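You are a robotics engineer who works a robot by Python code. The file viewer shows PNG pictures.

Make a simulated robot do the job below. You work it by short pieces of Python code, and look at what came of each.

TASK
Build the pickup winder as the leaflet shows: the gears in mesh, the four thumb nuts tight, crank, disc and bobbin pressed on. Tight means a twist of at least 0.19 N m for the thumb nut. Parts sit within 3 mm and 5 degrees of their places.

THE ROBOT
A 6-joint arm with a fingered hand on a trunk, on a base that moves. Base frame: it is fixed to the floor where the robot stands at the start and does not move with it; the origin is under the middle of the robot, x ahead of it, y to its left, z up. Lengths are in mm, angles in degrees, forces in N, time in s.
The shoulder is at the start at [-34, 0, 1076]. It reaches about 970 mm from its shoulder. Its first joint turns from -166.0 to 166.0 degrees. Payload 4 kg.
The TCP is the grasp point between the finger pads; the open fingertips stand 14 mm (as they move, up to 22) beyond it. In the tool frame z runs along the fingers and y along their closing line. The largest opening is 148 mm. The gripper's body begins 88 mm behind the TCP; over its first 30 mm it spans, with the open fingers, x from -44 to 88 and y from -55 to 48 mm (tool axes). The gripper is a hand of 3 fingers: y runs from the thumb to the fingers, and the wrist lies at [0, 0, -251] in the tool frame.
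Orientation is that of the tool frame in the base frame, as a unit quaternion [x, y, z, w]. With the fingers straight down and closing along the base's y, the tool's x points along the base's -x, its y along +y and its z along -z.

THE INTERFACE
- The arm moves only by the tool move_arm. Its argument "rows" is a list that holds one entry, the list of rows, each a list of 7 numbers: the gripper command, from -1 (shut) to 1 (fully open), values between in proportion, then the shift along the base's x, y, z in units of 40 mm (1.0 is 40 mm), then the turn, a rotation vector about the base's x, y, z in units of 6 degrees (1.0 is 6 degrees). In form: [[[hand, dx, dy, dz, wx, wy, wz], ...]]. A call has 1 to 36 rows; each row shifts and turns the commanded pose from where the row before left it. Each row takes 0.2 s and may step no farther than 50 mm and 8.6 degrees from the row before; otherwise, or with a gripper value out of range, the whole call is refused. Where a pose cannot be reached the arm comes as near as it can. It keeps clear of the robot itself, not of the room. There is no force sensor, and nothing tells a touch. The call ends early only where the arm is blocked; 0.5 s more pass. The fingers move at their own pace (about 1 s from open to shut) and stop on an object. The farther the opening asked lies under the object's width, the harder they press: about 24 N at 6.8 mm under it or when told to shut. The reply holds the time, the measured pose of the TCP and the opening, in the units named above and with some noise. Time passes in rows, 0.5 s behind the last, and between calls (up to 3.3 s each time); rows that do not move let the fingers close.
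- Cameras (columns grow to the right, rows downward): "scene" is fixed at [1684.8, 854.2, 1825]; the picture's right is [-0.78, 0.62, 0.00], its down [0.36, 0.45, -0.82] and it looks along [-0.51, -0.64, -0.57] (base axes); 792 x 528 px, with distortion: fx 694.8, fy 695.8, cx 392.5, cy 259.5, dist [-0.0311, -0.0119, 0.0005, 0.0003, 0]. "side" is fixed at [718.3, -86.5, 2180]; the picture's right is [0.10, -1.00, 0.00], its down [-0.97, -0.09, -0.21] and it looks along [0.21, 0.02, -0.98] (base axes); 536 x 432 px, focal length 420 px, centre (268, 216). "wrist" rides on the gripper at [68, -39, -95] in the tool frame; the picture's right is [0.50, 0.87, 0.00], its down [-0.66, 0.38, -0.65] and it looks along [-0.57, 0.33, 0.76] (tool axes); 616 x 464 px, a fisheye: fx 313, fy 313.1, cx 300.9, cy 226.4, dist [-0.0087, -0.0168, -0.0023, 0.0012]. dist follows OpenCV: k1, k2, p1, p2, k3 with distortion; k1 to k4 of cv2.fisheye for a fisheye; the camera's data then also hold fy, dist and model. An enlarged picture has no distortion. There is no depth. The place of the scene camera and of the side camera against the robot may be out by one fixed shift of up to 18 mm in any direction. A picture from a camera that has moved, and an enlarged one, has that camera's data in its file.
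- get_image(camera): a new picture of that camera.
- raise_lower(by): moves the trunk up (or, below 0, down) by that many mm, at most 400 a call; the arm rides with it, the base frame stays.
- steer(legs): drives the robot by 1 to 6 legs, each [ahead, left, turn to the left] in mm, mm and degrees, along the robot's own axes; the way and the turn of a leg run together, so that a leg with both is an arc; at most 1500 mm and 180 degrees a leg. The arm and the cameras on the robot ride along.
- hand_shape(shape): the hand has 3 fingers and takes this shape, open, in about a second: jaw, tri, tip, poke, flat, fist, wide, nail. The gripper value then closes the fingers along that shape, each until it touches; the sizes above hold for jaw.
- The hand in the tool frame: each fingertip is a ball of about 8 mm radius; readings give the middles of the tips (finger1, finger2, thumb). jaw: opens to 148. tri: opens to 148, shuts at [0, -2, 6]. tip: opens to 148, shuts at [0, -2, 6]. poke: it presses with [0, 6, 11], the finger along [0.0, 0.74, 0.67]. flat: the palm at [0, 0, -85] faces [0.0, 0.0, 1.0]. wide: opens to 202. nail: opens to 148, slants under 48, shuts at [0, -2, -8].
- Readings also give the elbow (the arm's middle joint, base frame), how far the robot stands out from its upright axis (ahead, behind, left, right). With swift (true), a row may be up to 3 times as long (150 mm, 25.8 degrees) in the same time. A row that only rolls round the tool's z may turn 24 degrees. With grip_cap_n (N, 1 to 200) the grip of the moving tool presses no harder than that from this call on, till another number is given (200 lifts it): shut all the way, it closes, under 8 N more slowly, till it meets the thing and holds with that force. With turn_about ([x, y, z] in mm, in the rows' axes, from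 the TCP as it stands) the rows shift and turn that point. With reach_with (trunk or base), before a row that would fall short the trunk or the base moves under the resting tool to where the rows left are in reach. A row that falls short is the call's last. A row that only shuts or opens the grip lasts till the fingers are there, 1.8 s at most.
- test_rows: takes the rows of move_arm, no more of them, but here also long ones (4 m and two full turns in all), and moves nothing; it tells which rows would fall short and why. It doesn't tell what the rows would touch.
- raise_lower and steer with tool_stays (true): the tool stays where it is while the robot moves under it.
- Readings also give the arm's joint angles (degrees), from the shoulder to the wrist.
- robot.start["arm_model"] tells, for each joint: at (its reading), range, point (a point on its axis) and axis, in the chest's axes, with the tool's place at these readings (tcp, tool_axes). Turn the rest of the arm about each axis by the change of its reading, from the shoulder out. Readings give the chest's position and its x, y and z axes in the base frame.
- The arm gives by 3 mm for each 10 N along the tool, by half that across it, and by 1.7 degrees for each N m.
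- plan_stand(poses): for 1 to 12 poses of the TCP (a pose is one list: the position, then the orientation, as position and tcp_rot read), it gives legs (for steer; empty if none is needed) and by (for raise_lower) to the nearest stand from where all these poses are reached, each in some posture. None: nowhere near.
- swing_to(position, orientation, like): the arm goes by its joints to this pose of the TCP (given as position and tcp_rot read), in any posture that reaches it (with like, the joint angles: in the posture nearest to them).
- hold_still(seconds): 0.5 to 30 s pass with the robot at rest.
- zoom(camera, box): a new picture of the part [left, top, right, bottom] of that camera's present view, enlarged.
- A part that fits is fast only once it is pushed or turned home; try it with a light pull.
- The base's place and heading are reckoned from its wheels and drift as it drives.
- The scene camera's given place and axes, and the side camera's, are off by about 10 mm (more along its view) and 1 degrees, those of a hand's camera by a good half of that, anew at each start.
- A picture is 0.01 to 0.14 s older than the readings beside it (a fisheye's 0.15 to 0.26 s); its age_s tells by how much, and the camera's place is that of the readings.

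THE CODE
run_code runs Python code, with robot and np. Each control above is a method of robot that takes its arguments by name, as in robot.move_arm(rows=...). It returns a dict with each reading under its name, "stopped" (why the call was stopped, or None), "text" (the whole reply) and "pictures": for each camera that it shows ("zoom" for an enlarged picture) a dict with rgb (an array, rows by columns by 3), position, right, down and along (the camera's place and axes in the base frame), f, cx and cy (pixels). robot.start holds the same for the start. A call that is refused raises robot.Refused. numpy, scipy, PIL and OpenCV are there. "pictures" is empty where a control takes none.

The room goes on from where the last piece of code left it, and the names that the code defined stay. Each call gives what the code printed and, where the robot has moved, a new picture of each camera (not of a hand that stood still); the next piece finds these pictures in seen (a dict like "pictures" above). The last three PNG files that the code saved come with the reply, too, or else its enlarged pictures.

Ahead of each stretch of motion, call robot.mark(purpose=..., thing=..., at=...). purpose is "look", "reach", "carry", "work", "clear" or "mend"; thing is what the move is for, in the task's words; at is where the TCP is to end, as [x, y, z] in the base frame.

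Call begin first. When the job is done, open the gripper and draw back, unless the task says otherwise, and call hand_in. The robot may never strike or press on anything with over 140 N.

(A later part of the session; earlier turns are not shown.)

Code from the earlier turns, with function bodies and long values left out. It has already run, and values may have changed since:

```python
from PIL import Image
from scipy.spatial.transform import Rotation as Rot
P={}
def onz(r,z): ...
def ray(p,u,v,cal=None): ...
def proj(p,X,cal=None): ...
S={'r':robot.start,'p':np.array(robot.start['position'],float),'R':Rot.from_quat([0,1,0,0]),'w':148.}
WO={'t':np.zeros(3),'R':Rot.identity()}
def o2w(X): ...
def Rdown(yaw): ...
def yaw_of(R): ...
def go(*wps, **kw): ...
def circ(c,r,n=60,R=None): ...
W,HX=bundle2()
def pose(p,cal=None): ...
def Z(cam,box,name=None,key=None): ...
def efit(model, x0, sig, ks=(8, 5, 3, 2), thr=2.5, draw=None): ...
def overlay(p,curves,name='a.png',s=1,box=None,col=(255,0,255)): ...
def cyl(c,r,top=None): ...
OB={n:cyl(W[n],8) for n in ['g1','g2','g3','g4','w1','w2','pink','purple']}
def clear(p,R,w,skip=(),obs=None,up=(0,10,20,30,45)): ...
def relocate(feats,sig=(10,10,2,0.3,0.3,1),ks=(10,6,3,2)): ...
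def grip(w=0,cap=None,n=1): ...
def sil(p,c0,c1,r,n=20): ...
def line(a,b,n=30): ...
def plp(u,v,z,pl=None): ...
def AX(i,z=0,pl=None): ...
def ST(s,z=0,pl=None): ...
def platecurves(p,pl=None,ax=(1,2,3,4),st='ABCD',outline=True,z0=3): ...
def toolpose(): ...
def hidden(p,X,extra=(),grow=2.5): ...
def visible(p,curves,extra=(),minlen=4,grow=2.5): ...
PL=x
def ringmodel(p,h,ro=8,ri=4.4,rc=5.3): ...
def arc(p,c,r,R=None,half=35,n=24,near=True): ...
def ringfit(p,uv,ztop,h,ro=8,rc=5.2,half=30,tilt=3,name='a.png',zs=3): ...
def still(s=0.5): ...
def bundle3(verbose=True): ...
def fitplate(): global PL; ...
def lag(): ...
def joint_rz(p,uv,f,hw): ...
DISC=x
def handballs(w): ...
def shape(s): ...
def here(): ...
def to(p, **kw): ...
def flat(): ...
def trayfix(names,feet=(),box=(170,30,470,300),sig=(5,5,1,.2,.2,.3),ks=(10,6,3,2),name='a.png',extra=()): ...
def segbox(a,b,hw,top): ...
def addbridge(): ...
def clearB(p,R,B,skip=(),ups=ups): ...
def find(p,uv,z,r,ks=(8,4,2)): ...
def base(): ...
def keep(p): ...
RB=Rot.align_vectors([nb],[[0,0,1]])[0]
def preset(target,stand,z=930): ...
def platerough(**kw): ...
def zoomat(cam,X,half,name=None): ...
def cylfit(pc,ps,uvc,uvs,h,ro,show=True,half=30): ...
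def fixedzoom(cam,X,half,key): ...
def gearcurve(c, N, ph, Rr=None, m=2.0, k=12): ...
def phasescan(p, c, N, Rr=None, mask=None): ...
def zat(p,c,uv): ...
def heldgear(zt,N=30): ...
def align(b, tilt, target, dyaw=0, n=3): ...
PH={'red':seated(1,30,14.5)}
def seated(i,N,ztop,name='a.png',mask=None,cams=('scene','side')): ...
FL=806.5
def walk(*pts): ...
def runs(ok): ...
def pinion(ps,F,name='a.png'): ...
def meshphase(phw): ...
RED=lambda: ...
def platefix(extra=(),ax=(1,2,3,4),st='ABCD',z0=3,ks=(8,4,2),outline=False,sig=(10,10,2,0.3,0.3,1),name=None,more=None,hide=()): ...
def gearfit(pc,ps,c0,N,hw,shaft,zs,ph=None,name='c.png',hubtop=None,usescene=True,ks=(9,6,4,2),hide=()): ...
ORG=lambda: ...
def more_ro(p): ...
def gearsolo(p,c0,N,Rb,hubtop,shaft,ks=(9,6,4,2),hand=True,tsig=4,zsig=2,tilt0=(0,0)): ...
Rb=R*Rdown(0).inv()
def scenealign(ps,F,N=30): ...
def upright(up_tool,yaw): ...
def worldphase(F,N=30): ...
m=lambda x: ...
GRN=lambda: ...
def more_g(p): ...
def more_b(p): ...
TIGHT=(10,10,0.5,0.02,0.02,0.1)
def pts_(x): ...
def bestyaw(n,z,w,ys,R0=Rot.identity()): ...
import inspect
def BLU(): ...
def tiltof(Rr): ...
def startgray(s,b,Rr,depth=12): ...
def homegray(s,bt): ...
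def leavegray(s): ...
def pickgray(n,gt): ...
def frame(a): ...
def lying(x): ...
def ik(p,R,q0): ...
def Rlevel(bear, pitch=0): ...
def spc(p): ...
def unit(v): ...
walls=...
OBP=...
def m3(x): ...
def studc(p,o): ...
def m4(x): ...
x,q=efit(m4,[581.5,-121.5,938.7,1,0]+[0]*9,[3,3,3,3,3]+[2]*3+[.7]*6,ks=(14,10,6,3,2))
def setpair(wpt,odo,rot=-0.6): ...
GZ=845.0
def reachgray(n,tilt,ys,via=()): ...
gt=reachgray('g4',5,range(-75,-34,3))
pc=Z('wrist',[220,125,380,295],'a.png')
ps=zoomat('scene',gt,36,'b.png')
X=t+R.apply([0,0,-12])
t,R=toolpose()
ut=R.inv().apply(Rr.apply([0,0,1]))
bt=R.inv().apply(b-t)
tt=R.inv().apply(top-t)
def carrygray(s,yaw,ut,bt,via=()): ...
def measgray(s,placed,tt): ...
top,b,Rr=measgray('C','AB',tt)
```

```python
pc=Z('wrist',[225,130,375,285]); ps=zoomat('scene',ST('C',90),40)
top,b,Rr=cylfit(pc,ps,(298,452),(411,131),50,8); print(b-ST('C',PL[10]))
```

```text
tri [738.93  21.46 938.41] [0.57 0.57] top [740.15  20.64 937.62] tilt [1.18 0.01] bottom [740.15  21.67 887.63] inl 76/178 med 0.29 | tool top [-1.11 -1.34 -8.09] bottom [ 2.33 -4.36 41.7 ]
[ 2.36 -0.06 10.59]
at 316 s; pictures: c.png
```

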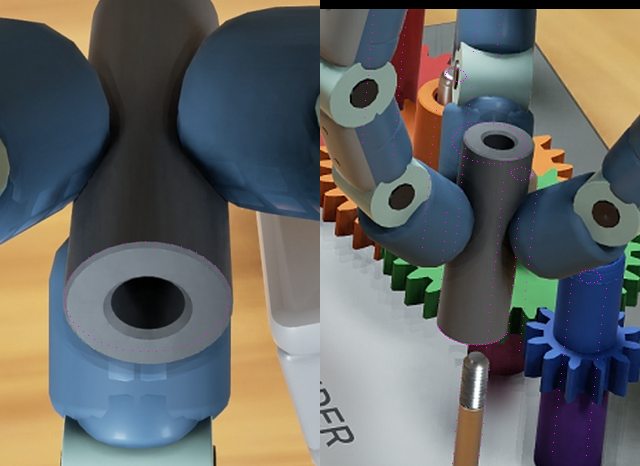

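```python
print(TIGHT)
WO['t']=WO['t']-[0,0,4.2]; flat()
def plateall(p,placed):
    C=[circ(AX(3,PL[9]),2.5,20),circ(AX(2,PL[9]),2.5,20),circ(AX(3,48.6),8.3,40),circ(AX(2,48.6),8.3,40)]
    C+=sil(p,AX(4,41),AX(4,60),7.4)+sil(p,AX(1,40),AX(1,67),8.4)+[circ(AX(4,69.5),4.6,30)]
    C+=[c for k in placed for c in sil(p,ST(k,4),ST(k,47),8)+[circ(ST(k,49.4),8,40),arc(p,ST(k,0.5),8,None,70)]]
    C+=[arc(p,ST(k,0),3,None,70,10) for k in 'ABCD' if k not in placed]
    return C
t,R=toolpose(); ex=[[*(t+R.apply([0,0,z])),8.5] for z in range(-12,42,4)]
PH['green']=seated(3,30,36.2,name=None,cams=('scene',)) if False else PH['green']
hid=RED()+ORG()+GRN()+BLU()+[[*ST(k,z),8.5] for k in 'AB' for z in range(4,50,5)]
platefix(ex,hide=hid,ax=(),st='ABCD',z0=3,outline=True,sig=TIGHT,ks=(14,10,6,3,2),more=lambda p:plateall(p,'AB'),name='a.png')
top,b,Rr=cylfit(pc,ps,(298,452),(411,131),50,8); print(b-ST('C',PL[10]))
```

```text
(10, 10, 0.5, 0.02, 0.02, 0.1)
reloc [ 0.25  0.22  2.29 -0.   -0.    0.08] inl 526/728 med 0.54 | WO rot [-0.  -0.  -0.6] tcp world [741.22  22.76 927.68] odom [733.5, 34.4, 925.6]
tri [738.33  21.51 937.72] [0.03 0.03] top [738.26  21.44 938.45] tilt [ 1.37 -3.97] bottom [741.72  22.63 888.59] inl 104/178 med 0.28 | tool top [  0.7   -2.22 -11.  ] bottom [ 1.71 -2.41 38.99]
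[ 3.94  0.9  11.55]
at 316 s; pictures: a.png, c.png
```

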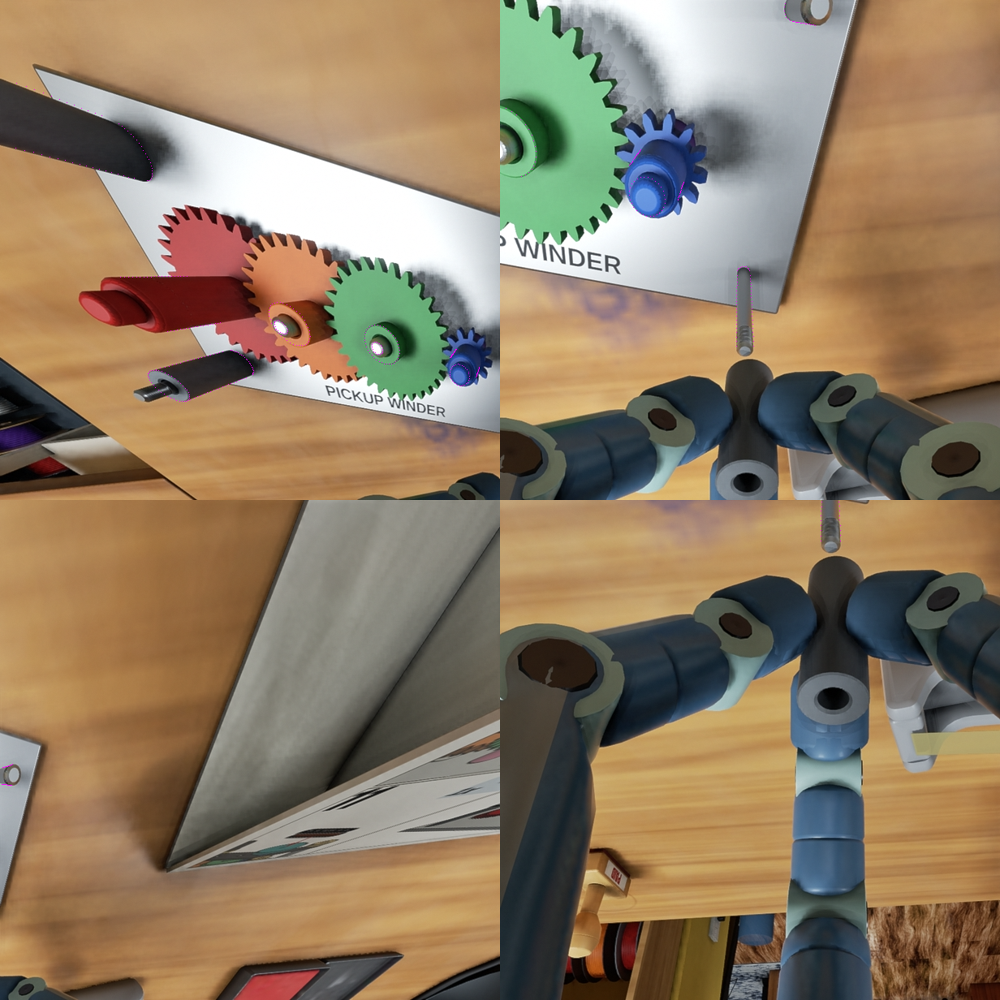

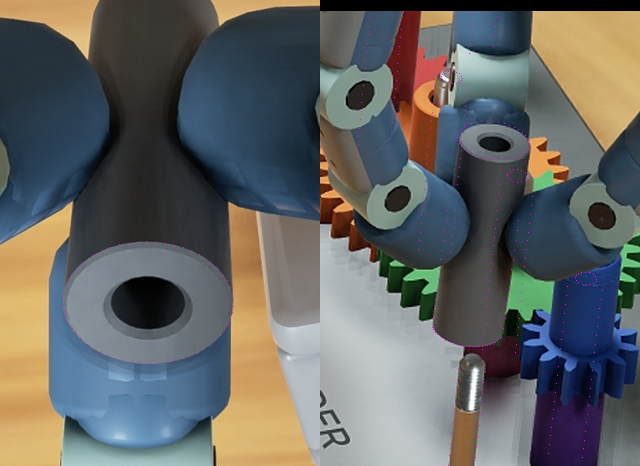

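```python
def relfit(s,top,Rr,name='c.png'):
    pc=Z('wrist',[215,95,385,280]); ps=zoomat('scene',ST(s,85),30)
    def m(x):
        Rr=Rot.from_rotvec(np.radians([x[3],x[4],0])); up=Rr.apply([0,0,1]); out=[]
        for p,o in((pc,x[5:8]),(ps,np.zeros(3))):
            c=x[:3]+o; b=c-50*up
            cs=[circ(c-0.7*up,8,60,Rr),circ(c-0.05*up,7.2,60,Rr),arc(p,b+.7*up,8,Rr,70,40)]+sil(p,b+up,b+16*up,8,14)+sil(p,b+42*up,b+49*up,8,8)
            cs+=sil(p,ST(s,3 if p is pc else 35)+o,ST(s,PL[10]-3)+o,3)+([arc(p,ST(s,0)+o,3,None,70,12)] if p is pc else [])+[arc(p,ST(s,PL[10])+o,1.9,None,70,12,near=False)]
            out+=[(p,C) for C in cs]
        return out
    x,q=efit(m,[*top,*tiltof(Rr),0,0,0],[3,3,3,3,3,2,2,2],ks=(10,6,3,2)); Rr=Rot.from_rotvec(np.radians([x[3],x[4],0])); b=x[:3]-Rr.apply([0,0,50])
    WO['t']=WO['t']-x[5:8]; t,R=toolpose(); print(x.round(2),q,'bottom-stud',b-ST(s,PL[10]),'tool',R.inv().apply(x[:3]-t),R.inv().apply(b-t)); x2=x.copy(); x2[5:]=0
    Image.fromarray(np.hstack([np.array(overlay(pc,[C for p,C in m(x2) if p is pc],None))[40:564,160:460],np.array(overlay(ps,[C for p,C in m(x2) if p is ps],None))[:524,250:550]])).save(name)
    return x[:3],b,Rr
top,b,Rr=relfit('C',top-[0,0,.7],Rr)
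```

```text
[737.76  21.67 937.95   1.    -4.15   0.01  -0.12   1.43] inl 317/524 med 0.42 bottom-stud [ 3.59  0.81 11.05] tool [  1.09  -2.41 -11.96] [ 1.76 -2.73 38.03]
at 316 s; pictures: c.png
```

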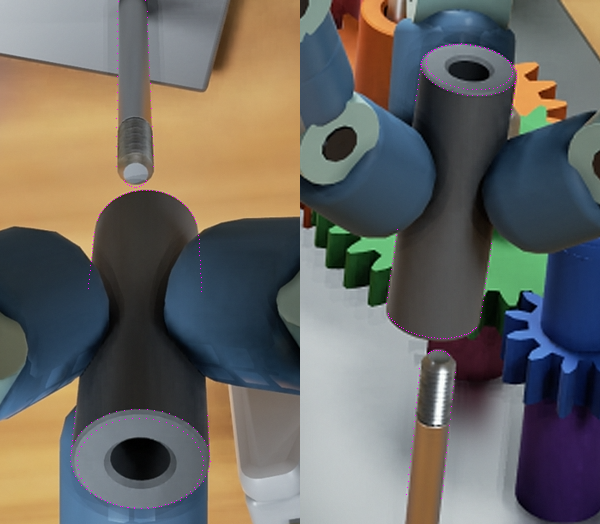

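```python
flat(); print(clear(ST('C',38),Rdown(-42),14,obs=OBP,skip=['stC']),clear(ST('C',38),Rdown(-42),27,obs=OBP,skip=['stC']))
bt=startgray('C',b,Rr)
ps=zoomat('scene',ST('C',60),30,'b.png')
```

```text
(np.float64(11.9), 'bluw') (np.float64(9.0), 'bluw')
mouth err [ 1.47  0.82 -0.87] [-0.62  0.   -3.17]
mouth [-0.59  0.64 53.66] lag [ 0.65  0.85 -1.02] [-0.85  0.92 -2.7 ] 13.7
at 318 s; pictures: scene, wrist, side, b.png
```

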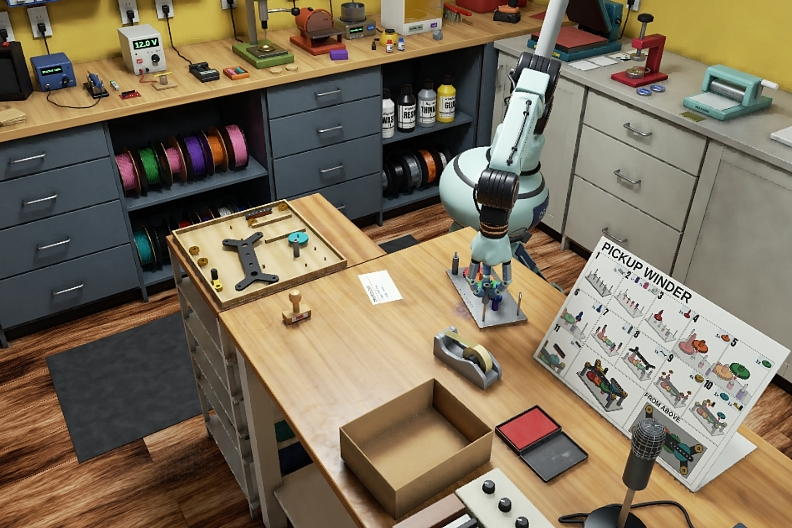

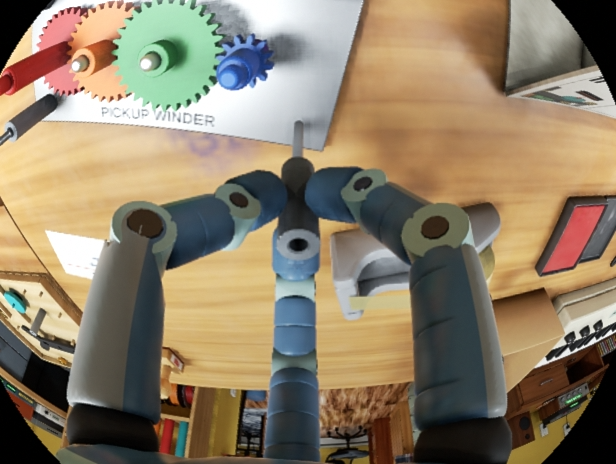

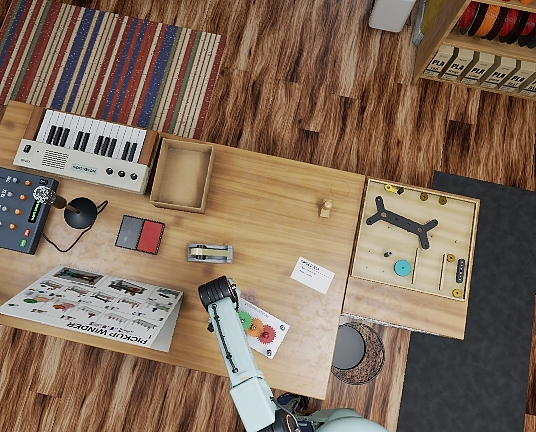

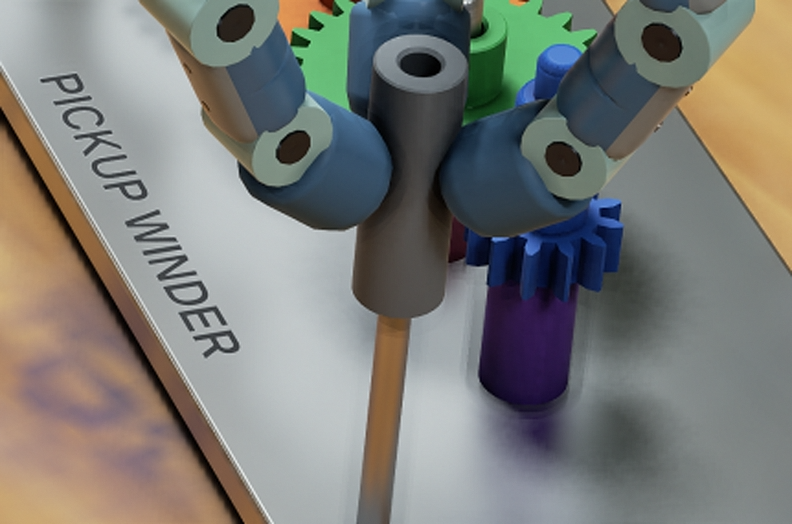

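```python
ok=homegray('C',bt); OBP['spC']=('cyl',ST('C',0)[:2],8,PL[3]+50)
zoomat('scene',ST('C',35),34,'b.png')
if ok:
    leavegray('C'); setpair([930.63,-420.07,878.96],[927.9,-406.9,879.2],-0.62)
    gt=reachgray('g3',5,range(-63,-38,3),via=[dict(p=[790,-120,935])])
```

```text
mouth [-0.99  0.05  0.46] lag [-1.25  0.32 -2.75] 13.6
t 321.5 pos [731.9, 34.3, 849.9] cmd [733.05  33.98 852.45] rot err [ 0.77 -0.19 -0.13] yaw -41.48 w 28.3 stopped None
  tips [[18.0, 10.6, 5.7], [-18.0, 10.5, 6.2], [-0.1, -20.6, 4.7]] q [78.5, 53.1, 0.0, 68.3, 10.7, 56.7, -18.7] base [196.2, -304.9, 114.0]
g3 yaw (6, 0, -51)
[array([124.,  74.,   0.,  42.,   9.,  65., -53.]), array([124.,  70.,   0.,  40.,   8.,  70., -52.])]
reloc [-2.38  0.57  1.65  0.    0.    0.18] inl 187/204 med 0.29 | WO rot [ 0.    0.   -0.44] tcp world [ 921.44 -475.73  880.91] odom [921.7, -463.2, 879.5]
[-2.35  0.98 35.93] None
at 327 s; pictures: scene, wrist, side, b.png, a.png
```

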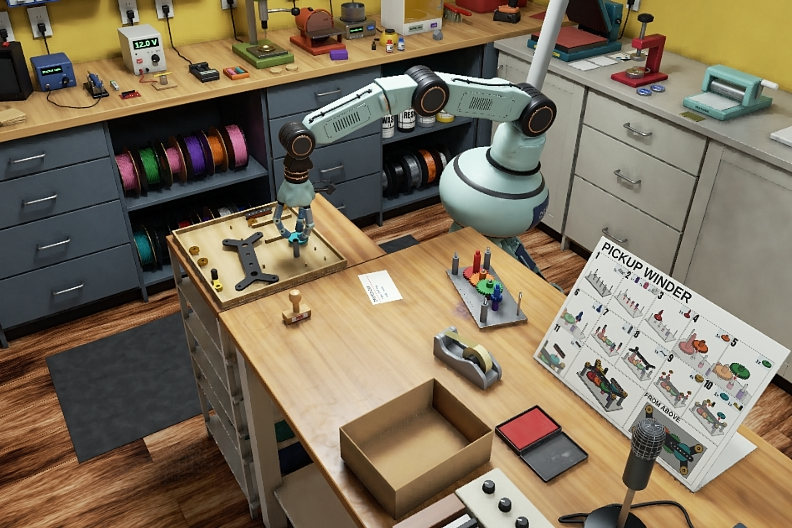

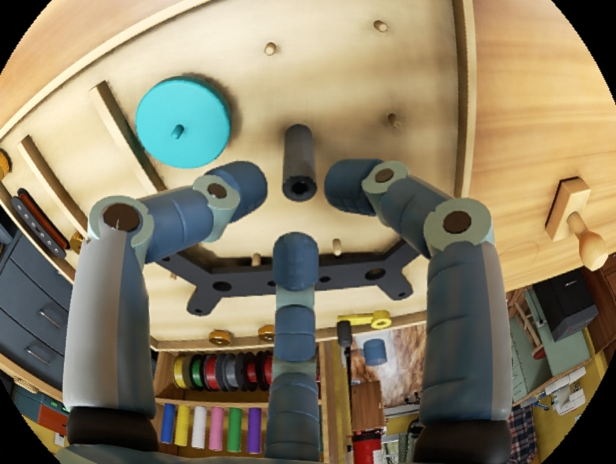

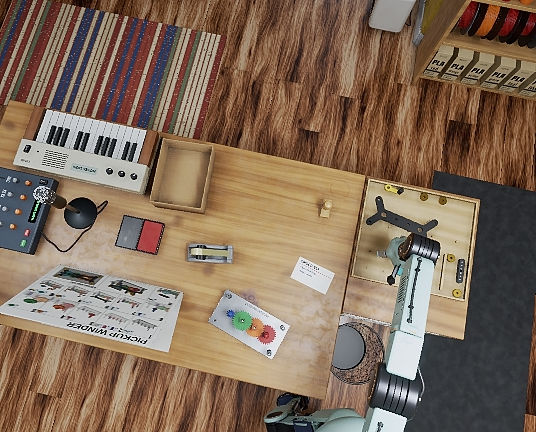

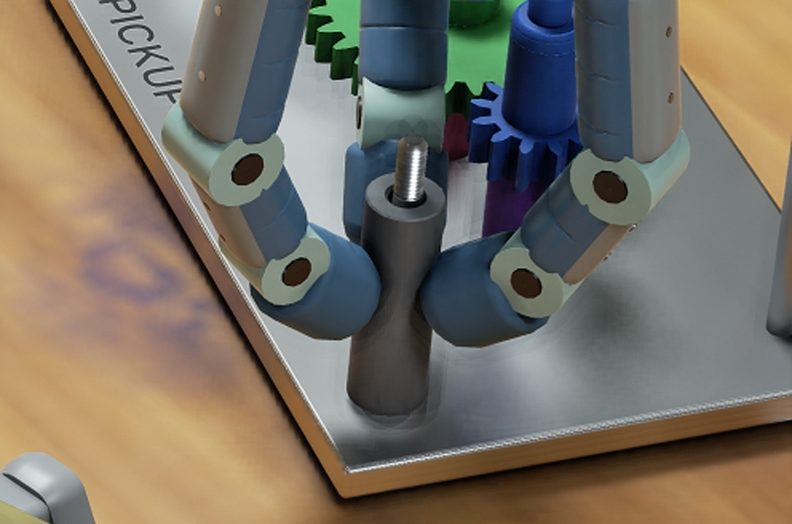

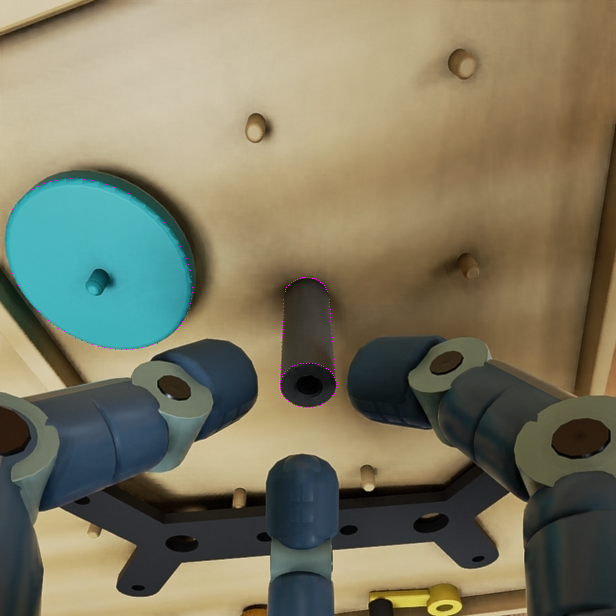

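```python
P['wr_br_a']=Z('wrist',[150,220,440,345]); P['wr_br_a']['WO']=dict(R=WO['R'],t=WO['t'].copy())
t,R=toolpose(); g=gt+R.apply([0,1,0])*[1,1,0]
go(to([g[0],g[1],872],n=1),to(g+[0,0,4],v=10),dict(n=1),quiet=True); print(here()-g,lag())
go(to(g+[0,0,.5],n=1),dict(n=1),quiet=True); print(here()-g,lag())
r=grip(8,7); OB.pop('g3')
r=go(dict(d=[0,0,4],n=1),dict(d=[0,0,12],n=2))
if r['width']>11:
    setpair([741.2,22.9,926.3],[733.5,34.4,925.6],-0.6)
    carrygray('D',-42,np.array([0,0,-1.]),np.array([1,-2,38.]),via=[dict(p=[740,-110,955])])
    t,R=toolpose(); ex=[[*(t+R.apply([0,0,z])),8.5] for z in range(-12,42,4)]
    hid=RED()+ORG()+GRN()+BLU()+[[*ST(k,z),8.5] for k in 'ABC' for z in range(4,50,5)]
    platefix(ex,hide=hid,ax=(),st='ABCD',z0=3,outline=True,sig=TIGHT,ks=(14,10,6,3,2),more=lambda p:plateall(p,'ABC'))
    pc=Z('wrist',[225,130,375,285],'a.png'); ps=zoomat('scene',ST('D',90),40,'b.png')
```

```text
[-0.94 -1.67  3.93] [-0.9  -1.26 -2.78]
[-0.8   2.43 -0.87] [-1.72  1.17 -4.15]
t 329.7 pos [924.0, -461.3, 842.6] cmd [ 925.72 -462.27  846.85] rot err [0.67 0.   0.05] yaw -50.46 w 12.3 stopped None
  tips [[11.5, 5.8, 5.9], [-13.2, 7.3, 5.8], [-0.3, -13.4, 5.4]] q [123.7, 74.4, 0.0, 40.8, 9.4, 65.5, -52.9] base [196.2, -304.9, 114.0]
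t 330.8 pos [924.8, -463.2, 860.7] cmd [ 925.72 -462.27  862.85] rot err [0.67 0.   0.05] yaw -50.46 w 12.9 stopped None
  tips [[11.1, 6.1, 5.0], [-12.9, 7.0, 5.0], [-0.2, -12.1, 4.3]] q [123.9, 73.1, 0.0, 40.7, 9.3, 66.9, -52.9] base [196.2, -304.9, 114.0]
12.6 None [660.55  56.35 925.5 ] [-0.85 -0.73 -2.54] [[11.1, 6.1, 5.0], [-12.9, 7.0, 5.0], [-0.2, -12.1, 4.3]]
reloc [-0.34 -0.85 -0.55  0.   -0.   -0.19] inl 427/553 med 0.42 | WO rot [ 0.   -0.   -0.79] tcp world [660.21  55.5  924.95] odom [652.5, 67.0, 924.8]
at 335 s; pictures: scene, wrist, side, a.png, b.png
```

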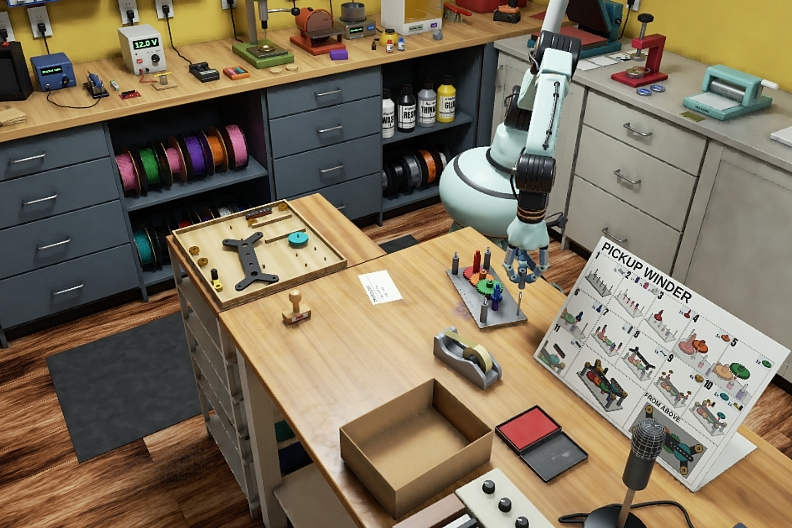

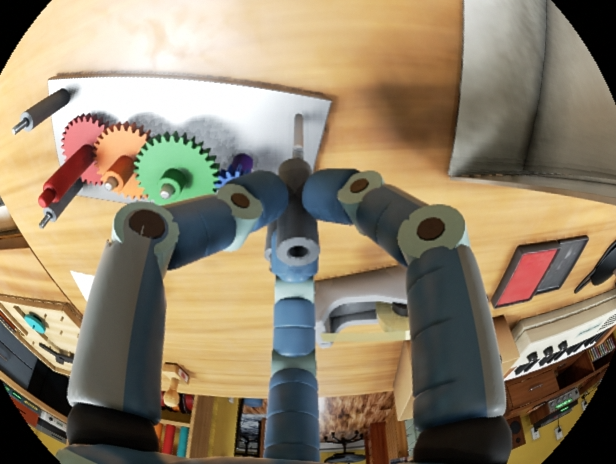

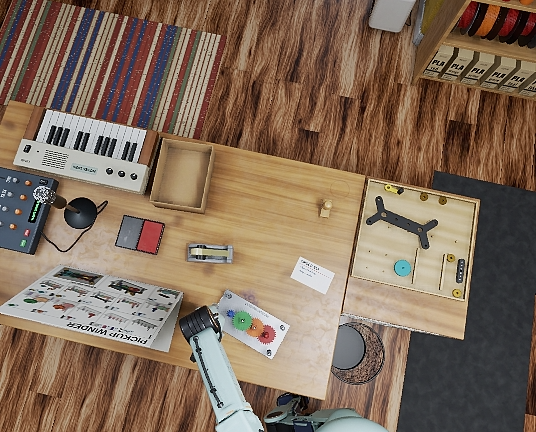

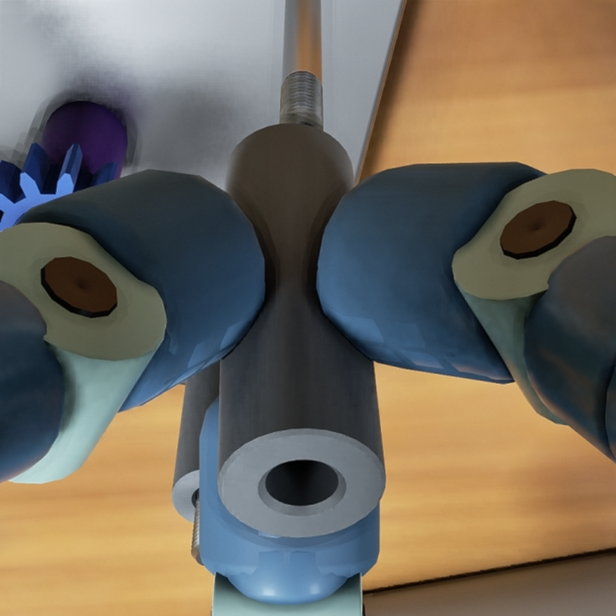

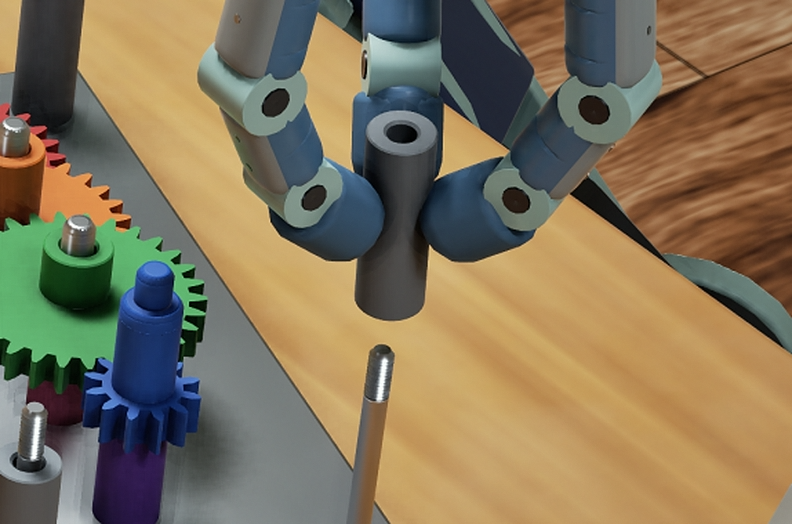

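```python
top,b,Rr=cylfit(pc,ps,(302,483),(401,131),50,8,show=False); top,b,Rr=relfit('D',top,Rr)
print(clear(ST('D',38),Rdown(-42),27,obs=OBP,skip=['stD']))
```

```text
tri [662.77  55.96 939.55] [0.27 0.27] top [662.93  56.07 939.79] tilt [-1.56  6.38] bottom [657.37  54.72 890.12] inl 131/178 med 0.35 | tool top [ -1.47   2.35 -14.85] bottom [ 1.2  -2.71 34.82]
[662.71  55.92 939.97  -0.95   5.79   0.42   0.15   0.13] inl 287/524 med 0.50 bottom-stud [-1.66 -1.16 13.19] tool [ -1.62   2.48 -15.15] [ 1.02 -1.84 34.59]
(np.float64(17.0), 'bluw')
at 335 s; pictures: c.png
```

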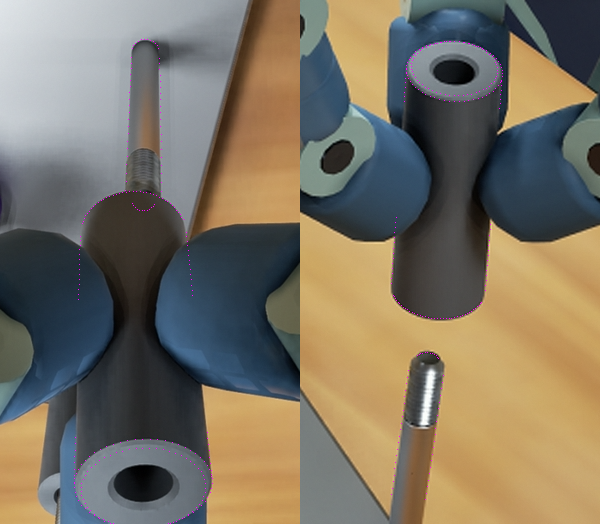

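```python
flat(); bt=startgray('D',b,Rr)
ps=zoomat('scene',ST('D',60),30,'b.png')
```

```text
mouth err [-0.05 -2.8  -3.46] [-0.9   2.11 -2.08]
mouth [-0.16  0.17 53.35] lag [-0.85 -0.73 -2.54] [-1.09  1.37 -1.92] 13.2
at 338 s; pictures: scene, wrist, side, b.png
```

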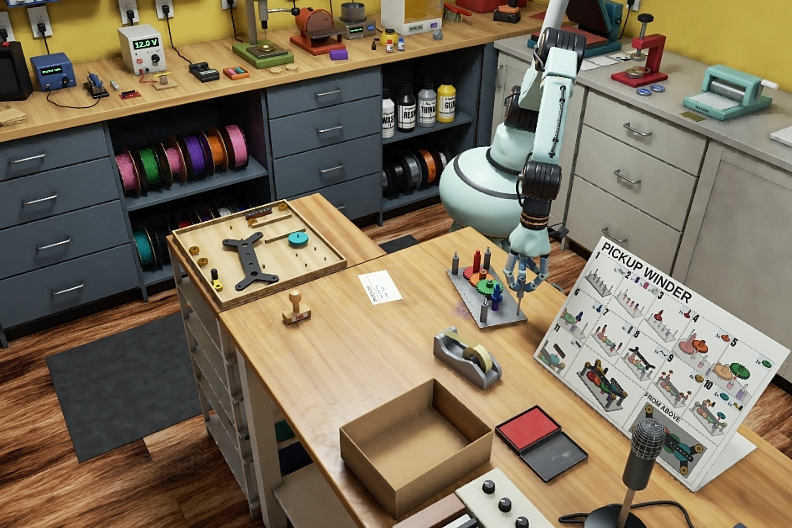

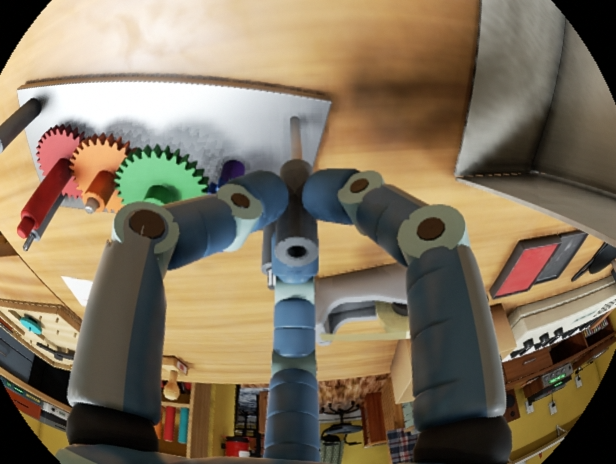

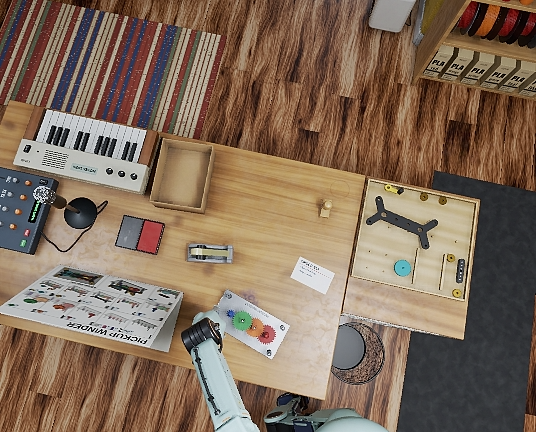

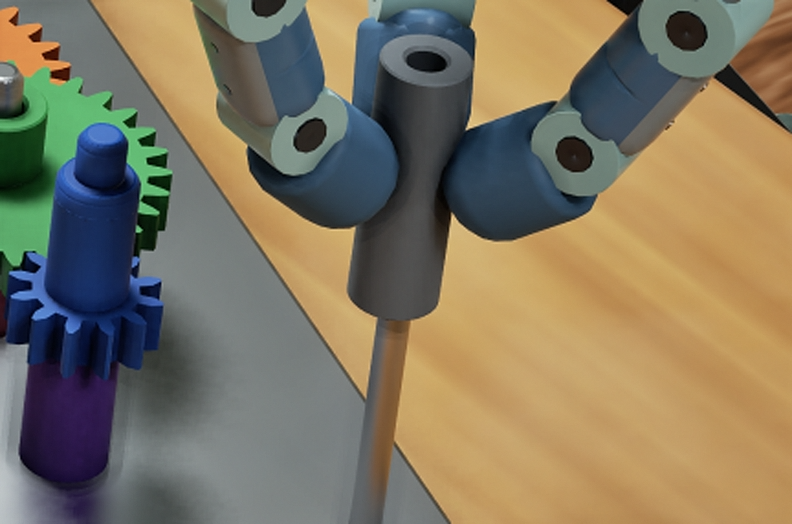

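```python
ok=homegray('D',bt); OBP['spD']=('cyl',ST('D',0)[:2],8,PL[3]+50)
if ok: leavegray('D')
print(here())
P['sd_br']=Z('side',[355,185,445,258],'a.png'); P['sc_br']=Z('scene',[200,228,300,295],'b.png')
Image.fromarray(P['wr_br_a']['rgb']).save('c.png')
print(RB)
```

```text
mouth [ 0.63 -0.84  0.85] lag [-0.29  0.37 -1.57] 13.0
t 341.1 pos [652.1, 66.3, 846.4] cmd [651.49  66.33 848.87] rot err [0.84 0.04 0.14] yaw -41.44 w 26.3 stopped None
  tips [[19.2, 11.0, 5.8], [-18.5, 10.3, 6.2], [0.3, -20.5, 6.2]] q [70.5, 43.2, 0.0, 87.1, 9.4, 41.5, -11.4] base [196.2, -304.9, 114.0]
[657.87  53.88 910.52]
Rotation.from_matrix(array([[ 1.  , -0.  ,  0.07],
                            [-0.  ,  1.  ,  0.04],
                            [-0.07, -0.04,  1.  ]]))
at 342 s; pictures: scene, wrist, side, a.png, b.png, c.png
```

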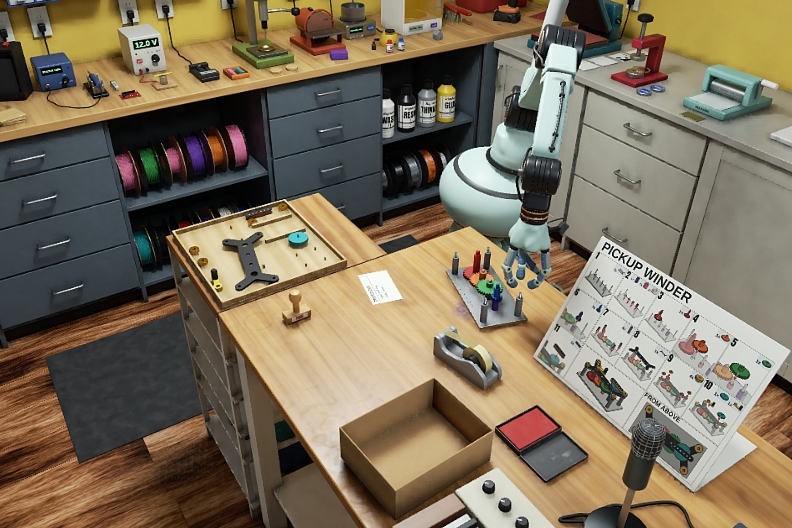

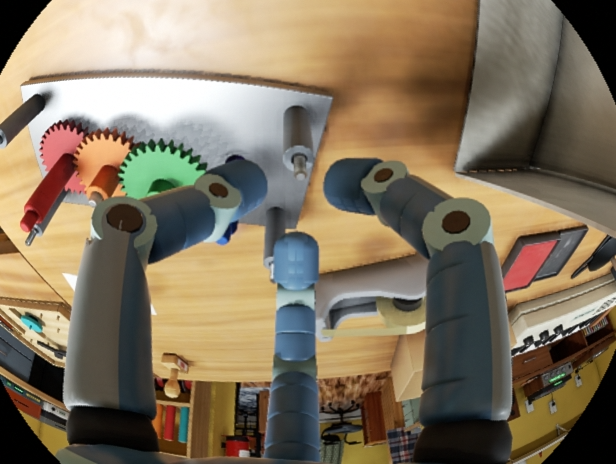

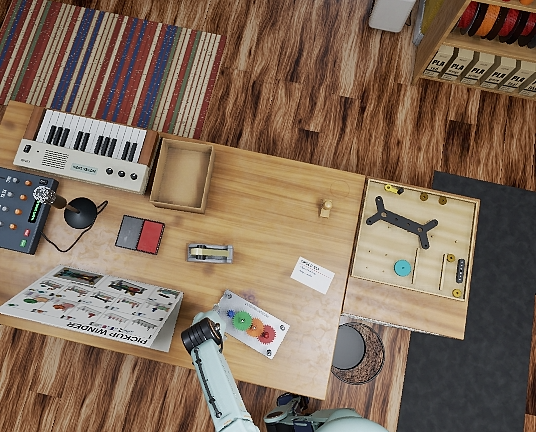

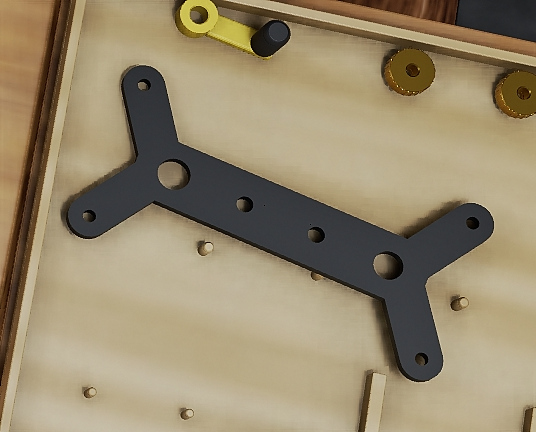

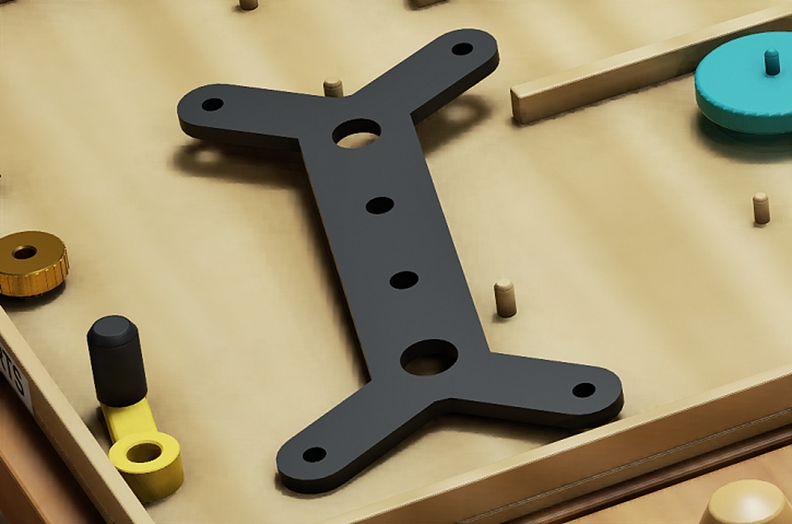

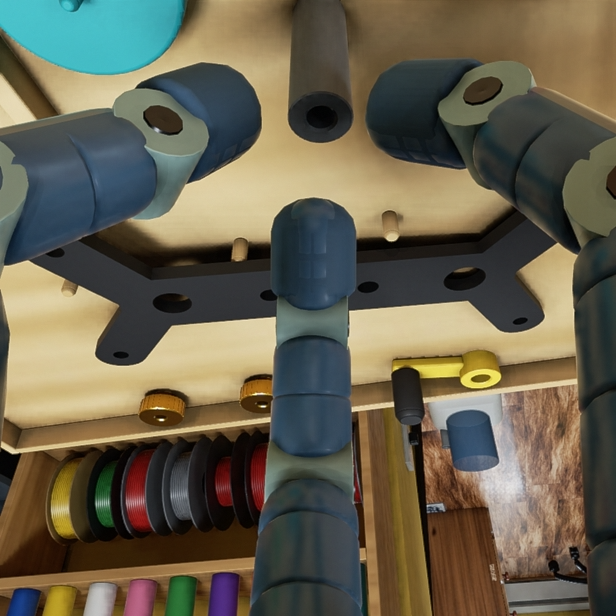

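```python
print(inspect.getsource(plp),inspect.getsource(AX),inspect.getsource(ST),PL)
BD=dict(hw=16.5,re=12.,T=6.5,r1=9.2,r4=8.2,rs=4.6,rh=3.6)
def bR(x): return Rot.from_rotvec(np.radians([x[4],x[5],0]))*Rot.from_euler('z',x[3],degrees=True)
def bcurves(x,p=None,D=None,parts='hoe'):
    # x: centre of the top face, bearing of red->blue, tilt about x and y
    D=D or BD; R=bR(x); c=np.array(x[:3]); P_=PL[4]; U,V=PL[5],PL[6]; out=[]
    f=lambda q:c+R.apply(q)
    if 'h' in parts:
        for u,r in((-1.5*P_,D['r1']),(-.5*P_,D['rs']),(.5*P_,D['rs']),(1.5*P_,D['r4'])): out.append(f(circ([u,0,0],r,int(5*r))))
        for su in(-1,1):
            for sv in(-1,1): out.append(f(circ([su*U,sv*V,0],D['rh'],20)))
    if 'o' in parts:
        cam=None if p is None else R.inv().apply(pose(p)[0]-c)
        def add(Q,N):
            if cam is None: out.append(f(Q)); return
            front=((cam-Q)*N).sum(1)>0; Q2=Q.copy(); Q2[front,2]=-D['T']
            for g in np.split(np.arange(len(Q)),np.where(np.diff(front.astype(int))!=0)[0]+1):
                if len(g)>=4: out.append(f(Q2[g]))
        for sv in(-1,1):
            Q=line(np.array([-62,sv*D['hw'],0.]),np.array([62,sv*D['hw'],0.]),50)[4:-4]; add(Q,np.tile([0,sv,0.],(len(Q),1)))
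            for su in(-1,1):
                e=np.array([su*U,sv*V,0]); a=unit(e-[su*1.5*P_,0,0]); n=np.array([-a[1],a[0],0]); t=np.radians(np.linspace(-90,90,24))
                N=np.cos(t)[:,None]*a+np.sin(t)[:,None]*n; add(e+D['re']*N,N)
                for s in(-1,1): Q=line(e+s*D['re']*n-a*2,e+s*D['re']*n-a*30,14); add(Q,np.tile(s*n,(14,1)))
    return out
pd=Z('side',[358,190,438,255]); ps=Z('scene',[212,232,292,288]); pw=P['wr_br_a']
def mb(x):
    D=dict(BD,hw=x[6],re=x[7],T=x[8],r1=x[9],r4=x[10]); return [(p,C) for p in(pd,ps) for C in bcurves(x,p,D)]
x,q=efit(mb,[1037.8,-521,821.8,250.7,-2.3,4,16.5,12,6.5,9.2,8.2],[3,3,3,2,2,2,2,2,2,1,1],ks=(10,6,3,2)); print(x.round(2),q); BX=x[:6].copy()
BD.update(hw=x[6],re=x[7],T=x[8],r1=x[9],r4=x[10])
overlay(pd,bcurves(BX,pd),'a.png'); overlay(ps,bcurves(BX,ps),'b.png')
```

```text
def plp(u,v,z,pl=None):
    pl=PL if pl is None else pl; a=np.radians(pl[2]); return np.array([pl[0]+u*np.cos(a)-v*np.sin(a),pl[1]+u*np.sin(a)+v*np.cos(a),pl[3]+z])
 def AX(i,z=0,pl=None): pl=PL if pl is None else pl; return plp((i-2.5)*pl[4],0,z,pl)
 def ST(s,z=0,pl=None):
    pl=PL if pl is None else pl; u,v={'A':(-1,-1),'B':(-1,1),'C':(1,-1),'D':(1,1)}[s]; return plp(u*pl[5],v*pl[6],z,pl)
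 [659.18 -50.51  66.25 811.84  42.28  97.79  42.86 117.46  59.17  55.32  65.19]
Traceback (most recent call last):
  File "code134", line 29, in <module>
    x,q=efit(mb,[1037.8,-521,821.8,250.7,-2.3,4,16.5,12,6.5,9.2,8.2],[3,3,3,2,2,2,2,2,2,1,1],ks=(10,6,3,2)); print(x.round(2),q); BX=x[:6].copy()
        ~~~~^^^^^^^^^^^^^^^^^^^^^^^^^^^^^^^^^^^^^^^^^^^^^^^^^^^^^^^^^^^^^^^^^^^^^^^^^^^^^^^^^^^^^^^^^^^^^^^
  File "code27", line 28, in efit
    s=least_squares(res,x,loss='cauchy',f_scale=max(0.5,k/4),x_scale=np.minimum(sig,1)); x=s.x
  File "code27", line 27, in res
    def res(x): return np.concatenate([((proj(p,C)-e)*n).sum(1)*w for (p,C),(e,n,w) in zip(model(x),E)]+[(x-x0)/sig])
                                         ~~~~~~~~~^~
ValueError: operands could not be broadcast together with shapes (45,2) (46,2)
at 342 s; pictures: 578_zoom.png, 579_zoom.png
```

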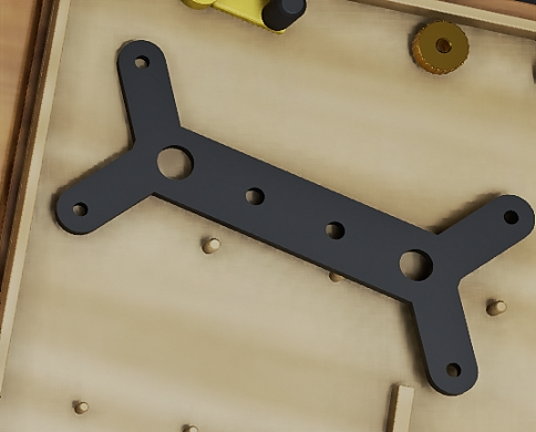

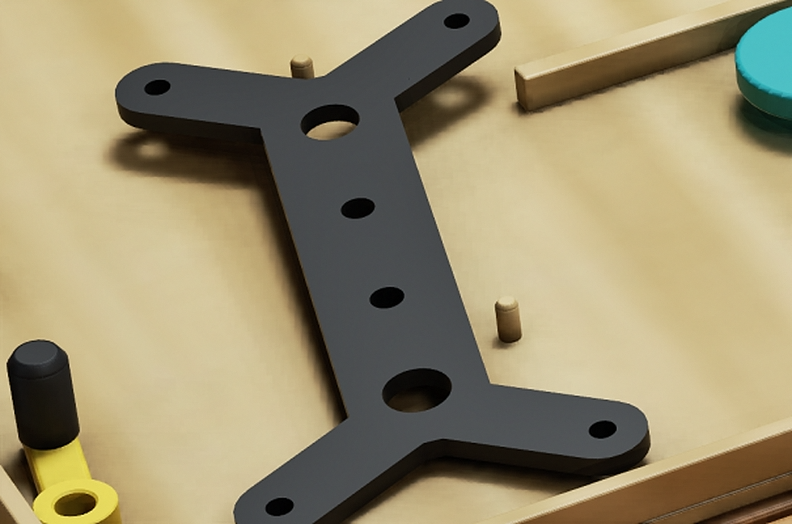

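```python
def blocal(cam,D,parts='ho'):
    P_=PL[4]; U,V=PL[5],PL[6]; out=[]
    if 'h' in parts:
        for u,r,n in((-1.5*P_,D['r1'],46),(-.5*P_,D['rs'],24),(.5*P_,D['rs'],24),(1.5*P_,D['r4'],42)): out.append(circ([u,0,0],r,n))
        for su in(-1,1):
            for sv in(-1,1): out.append(circ([su*U,sv*V,0],D['rh'],20))
    if 'o' in parts:
        def add(Q,N,Qr):
            front=((cam-Qr)*N).sum(1)>0; Q2=Q.copy(); Q2[front,2]=-D['T']
            for g in np.split(np.arange(len(Q)),np.where(np.diff(front.astype(int))!=0)[0]+1):
                if len(g)>=4: out.append(Q2[g])
        for sv in(-1,1):
            Q=line(np.array([-54,sv*D['hw'],0.]),np.array([54,sv*D['hw'],0.]),50); add(Q,np.tile([0,sv,0.],(50,1)),np.tile([0,sv*16.5,0.],(50,1)))
            for su in(-1,1):
                e=np.array([su*U,sv*V,0]); a=unit(e-[su*1.5*P_,0,0]); n=np.array([-a[1],a[0],0]); t=np.radians(np.linspace(-90,90,24))
                N=np.cos(t)[:,None]*a+np.sin(t)[:,None]*n; add(e+D['re']*N,N,e+12*N)
                for s in(-1,1): add(line(e+s*D['re']*n-a*2,e+s*D['re']*n-a*30,14),np.tile(s*n,(14,1)),np.tile(e+12*s*n,(14,1)))
    return out
def bcurves(x,p,D=None,parts='ho',x0=None):
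    x0=x if x0 is None else x0; cam=bR(x0).inv().apply(pose(p)[0]-np.array(x0[:3])); R=bR(x)
    return [np.array(x[:3])+R.apply(Q) for Q in blocal(cam,D or BD,parts)]
pd=Z('side',[355,188,441,257]); ps=Z('scene',[207,230,297,290])
x0=[1037.8,-521,821.8,250.7,-2.3,4,16.5,12,6.5,9.2,8.2,4.6,3.6]
def mb(x):
    D=dict(BD,hw=x[6],re=x[7],T=x[8],r1=x[9],r4=x[10],rs=x[11],rh=x[12]); return [(p,C) for p in(pd,ps) for C in bcurves(x,p,D,x0=x0)]
x,q=efit(mb,x0,[3,3,3,2,2,2,2,2,2,1,1,1,1],ks=(10,6,3,2)); print(x.round(2),q); BX=x[:6].copy()
BD.update(hw=x[6],re=x[7],T=x[8],r1=x[9],r4=x[10],rs=x[11],rh=x[12])
overlay(pd,bcurves(BX,pd),'a.png'); overlay(ps,bcurves(BX,ps),'b.png')
for n,a_,b_ in(('peg1',None,None),): print(W['peg1'],W['peg3'])
```

```text
[1037.92 -520.95  821.77  250.71   -2.25    4.2    18.92   11.88    5.98    9.21    8.21    4.62    3.62] inl 817/1046 med 0.11
[1018.92 -483.06  816.11] [1002.02 -626.48  816.65]
at 342 s; pictures: a.png, b.png
```

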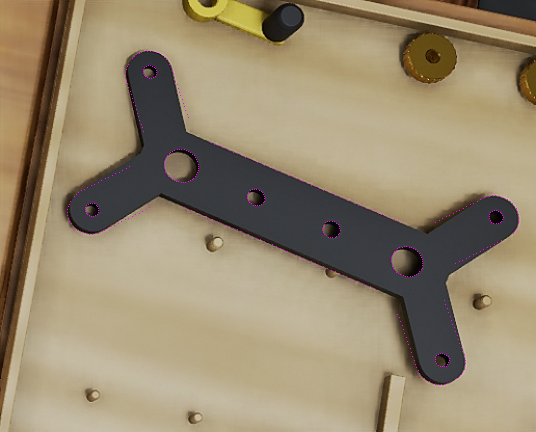

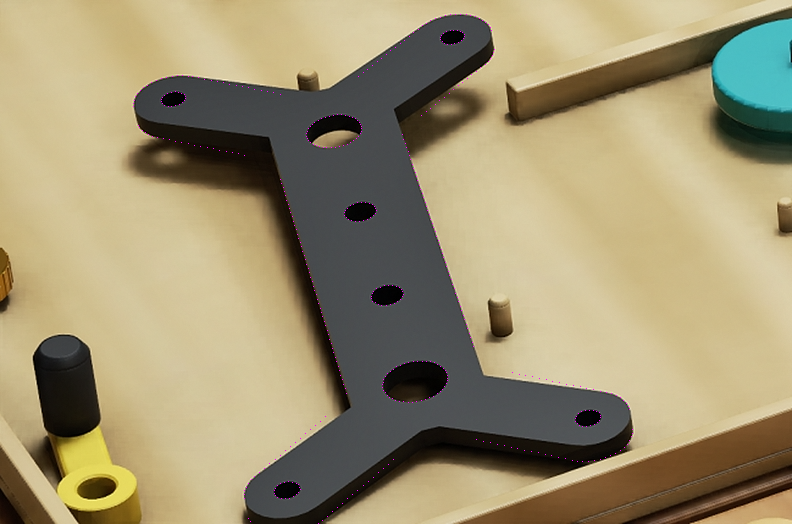

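```python
src=inspect.getsource(blocal).replace("unit(e-[su*1.5*P_,0,0])","unit(e-[su*D['ur' if su<0 else 'ub'],0,0])"); exec(src); BD.update(ur=66.,ub=64.)
x0=[*BX,66,64,11.9]
def mb(x): return [(p,C) for p in(pd,ps) for C in bcurves(x,p,dict(BD,ur=x[6],ub=x[7],re=x[8]),x0=x0)]
x,q=efit(mb,x0,[3,3,3,2,2,2,5,5,1],ks=(10,6,3,2)); print(x.round(2),q); BX=x[:6].copy(); BD.update(ur=x[6],ub=x[7],re=x[8])
W['peg2']=onz(ray(pd,332,271),815.5); print(W['peg2'],bR(BX).inv().apply(W['peg2']-BX[:3]),bR(BX).inv().apply(W['peg1']-BX[:3]))
OB['peg2']=cyl(W['peg2'],3)
def bdist(X,x):
    Q=bR(x).inv().apply(X-np.array(x[:3])); a=np.abs(Q[:,:2])
    d=np.maximum(a[:,1]-BD['hw'],a[:,0]-64); r0=np.array([66,0]); e=np.array([PL[5],PL[6]]); s=np.clip((a-r0)@(e-r0)/np.sum((e-r0)**2),0,1); d=np.minimum(d,np.linalg.norm(a-r0-s[:,None]*(e-r0),axis=1)-BD['re'])
    dz=np.abs(Q[:,2]+3)-3; return np.hypot(np.maximum(d,0),np.maximum(dz,0))+np.minimum(np.maximum(d,dz),0)
Rb=bR(BX); RH=Rb*Rdown(0)   # tool y = bridge +v
print('thumb bearing',np.degrees(np.arctan2(*RH.apply([0,-1,0])[1::-1]))%360, yaw_of(RH))
for du in(0,5):
  for w in(64,72,80):
    p=BX[:3]+Rb.apply([du,8.5,-2.6+5.7]); B=handballs(w); X=p+RH.apply(B[:,:3])
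    print(du,w,'bridge',min((bdist(X+[0,0,h],BX)-B[:,3]).min() for h in(0,4,8)).round(1),'floor',(X[:,2]-B[:,3]).min()-FL,clear(p,RH,w,skip=[k for k in OB if k.startswith('b')]))
```

```text
Traceback (most recent call last):
  File "code136", line 4, in <module>
    x,q=efit(mb,x0,[3,3,3,2,2,2,5,5,1],ks=(10,6,3,2)); print(x.round(2),q); BX=x[:6].copy(); BD.update(ur=x[6],ub=x[7],re=x[8])
        ~~~~^^^^^^^^^^^^^^^^^^^^^^^^^^^^^^^^^^^^^^^^^
  File "code27", line 28, in efit
    s=least_squares(res,x,loss='cauchy',f_scale=max(0.5,k/4),x_scale=np.minimum(sig,1)); x=s.x
  File "code27", line 27, in res
    def res(x): return np.concatenate([((proj(p,C)-e)*n).sum(1)*w for (p,C),(e,n,w) in zip(model(x),E)]+[(x-x0)/sig])
                                         ~~~~~~~~~^~
ValueError: operands could not be broadcast together with shapes (23,2) (4,2)
at 342 s; pictures: none, as the robot has not moved
```

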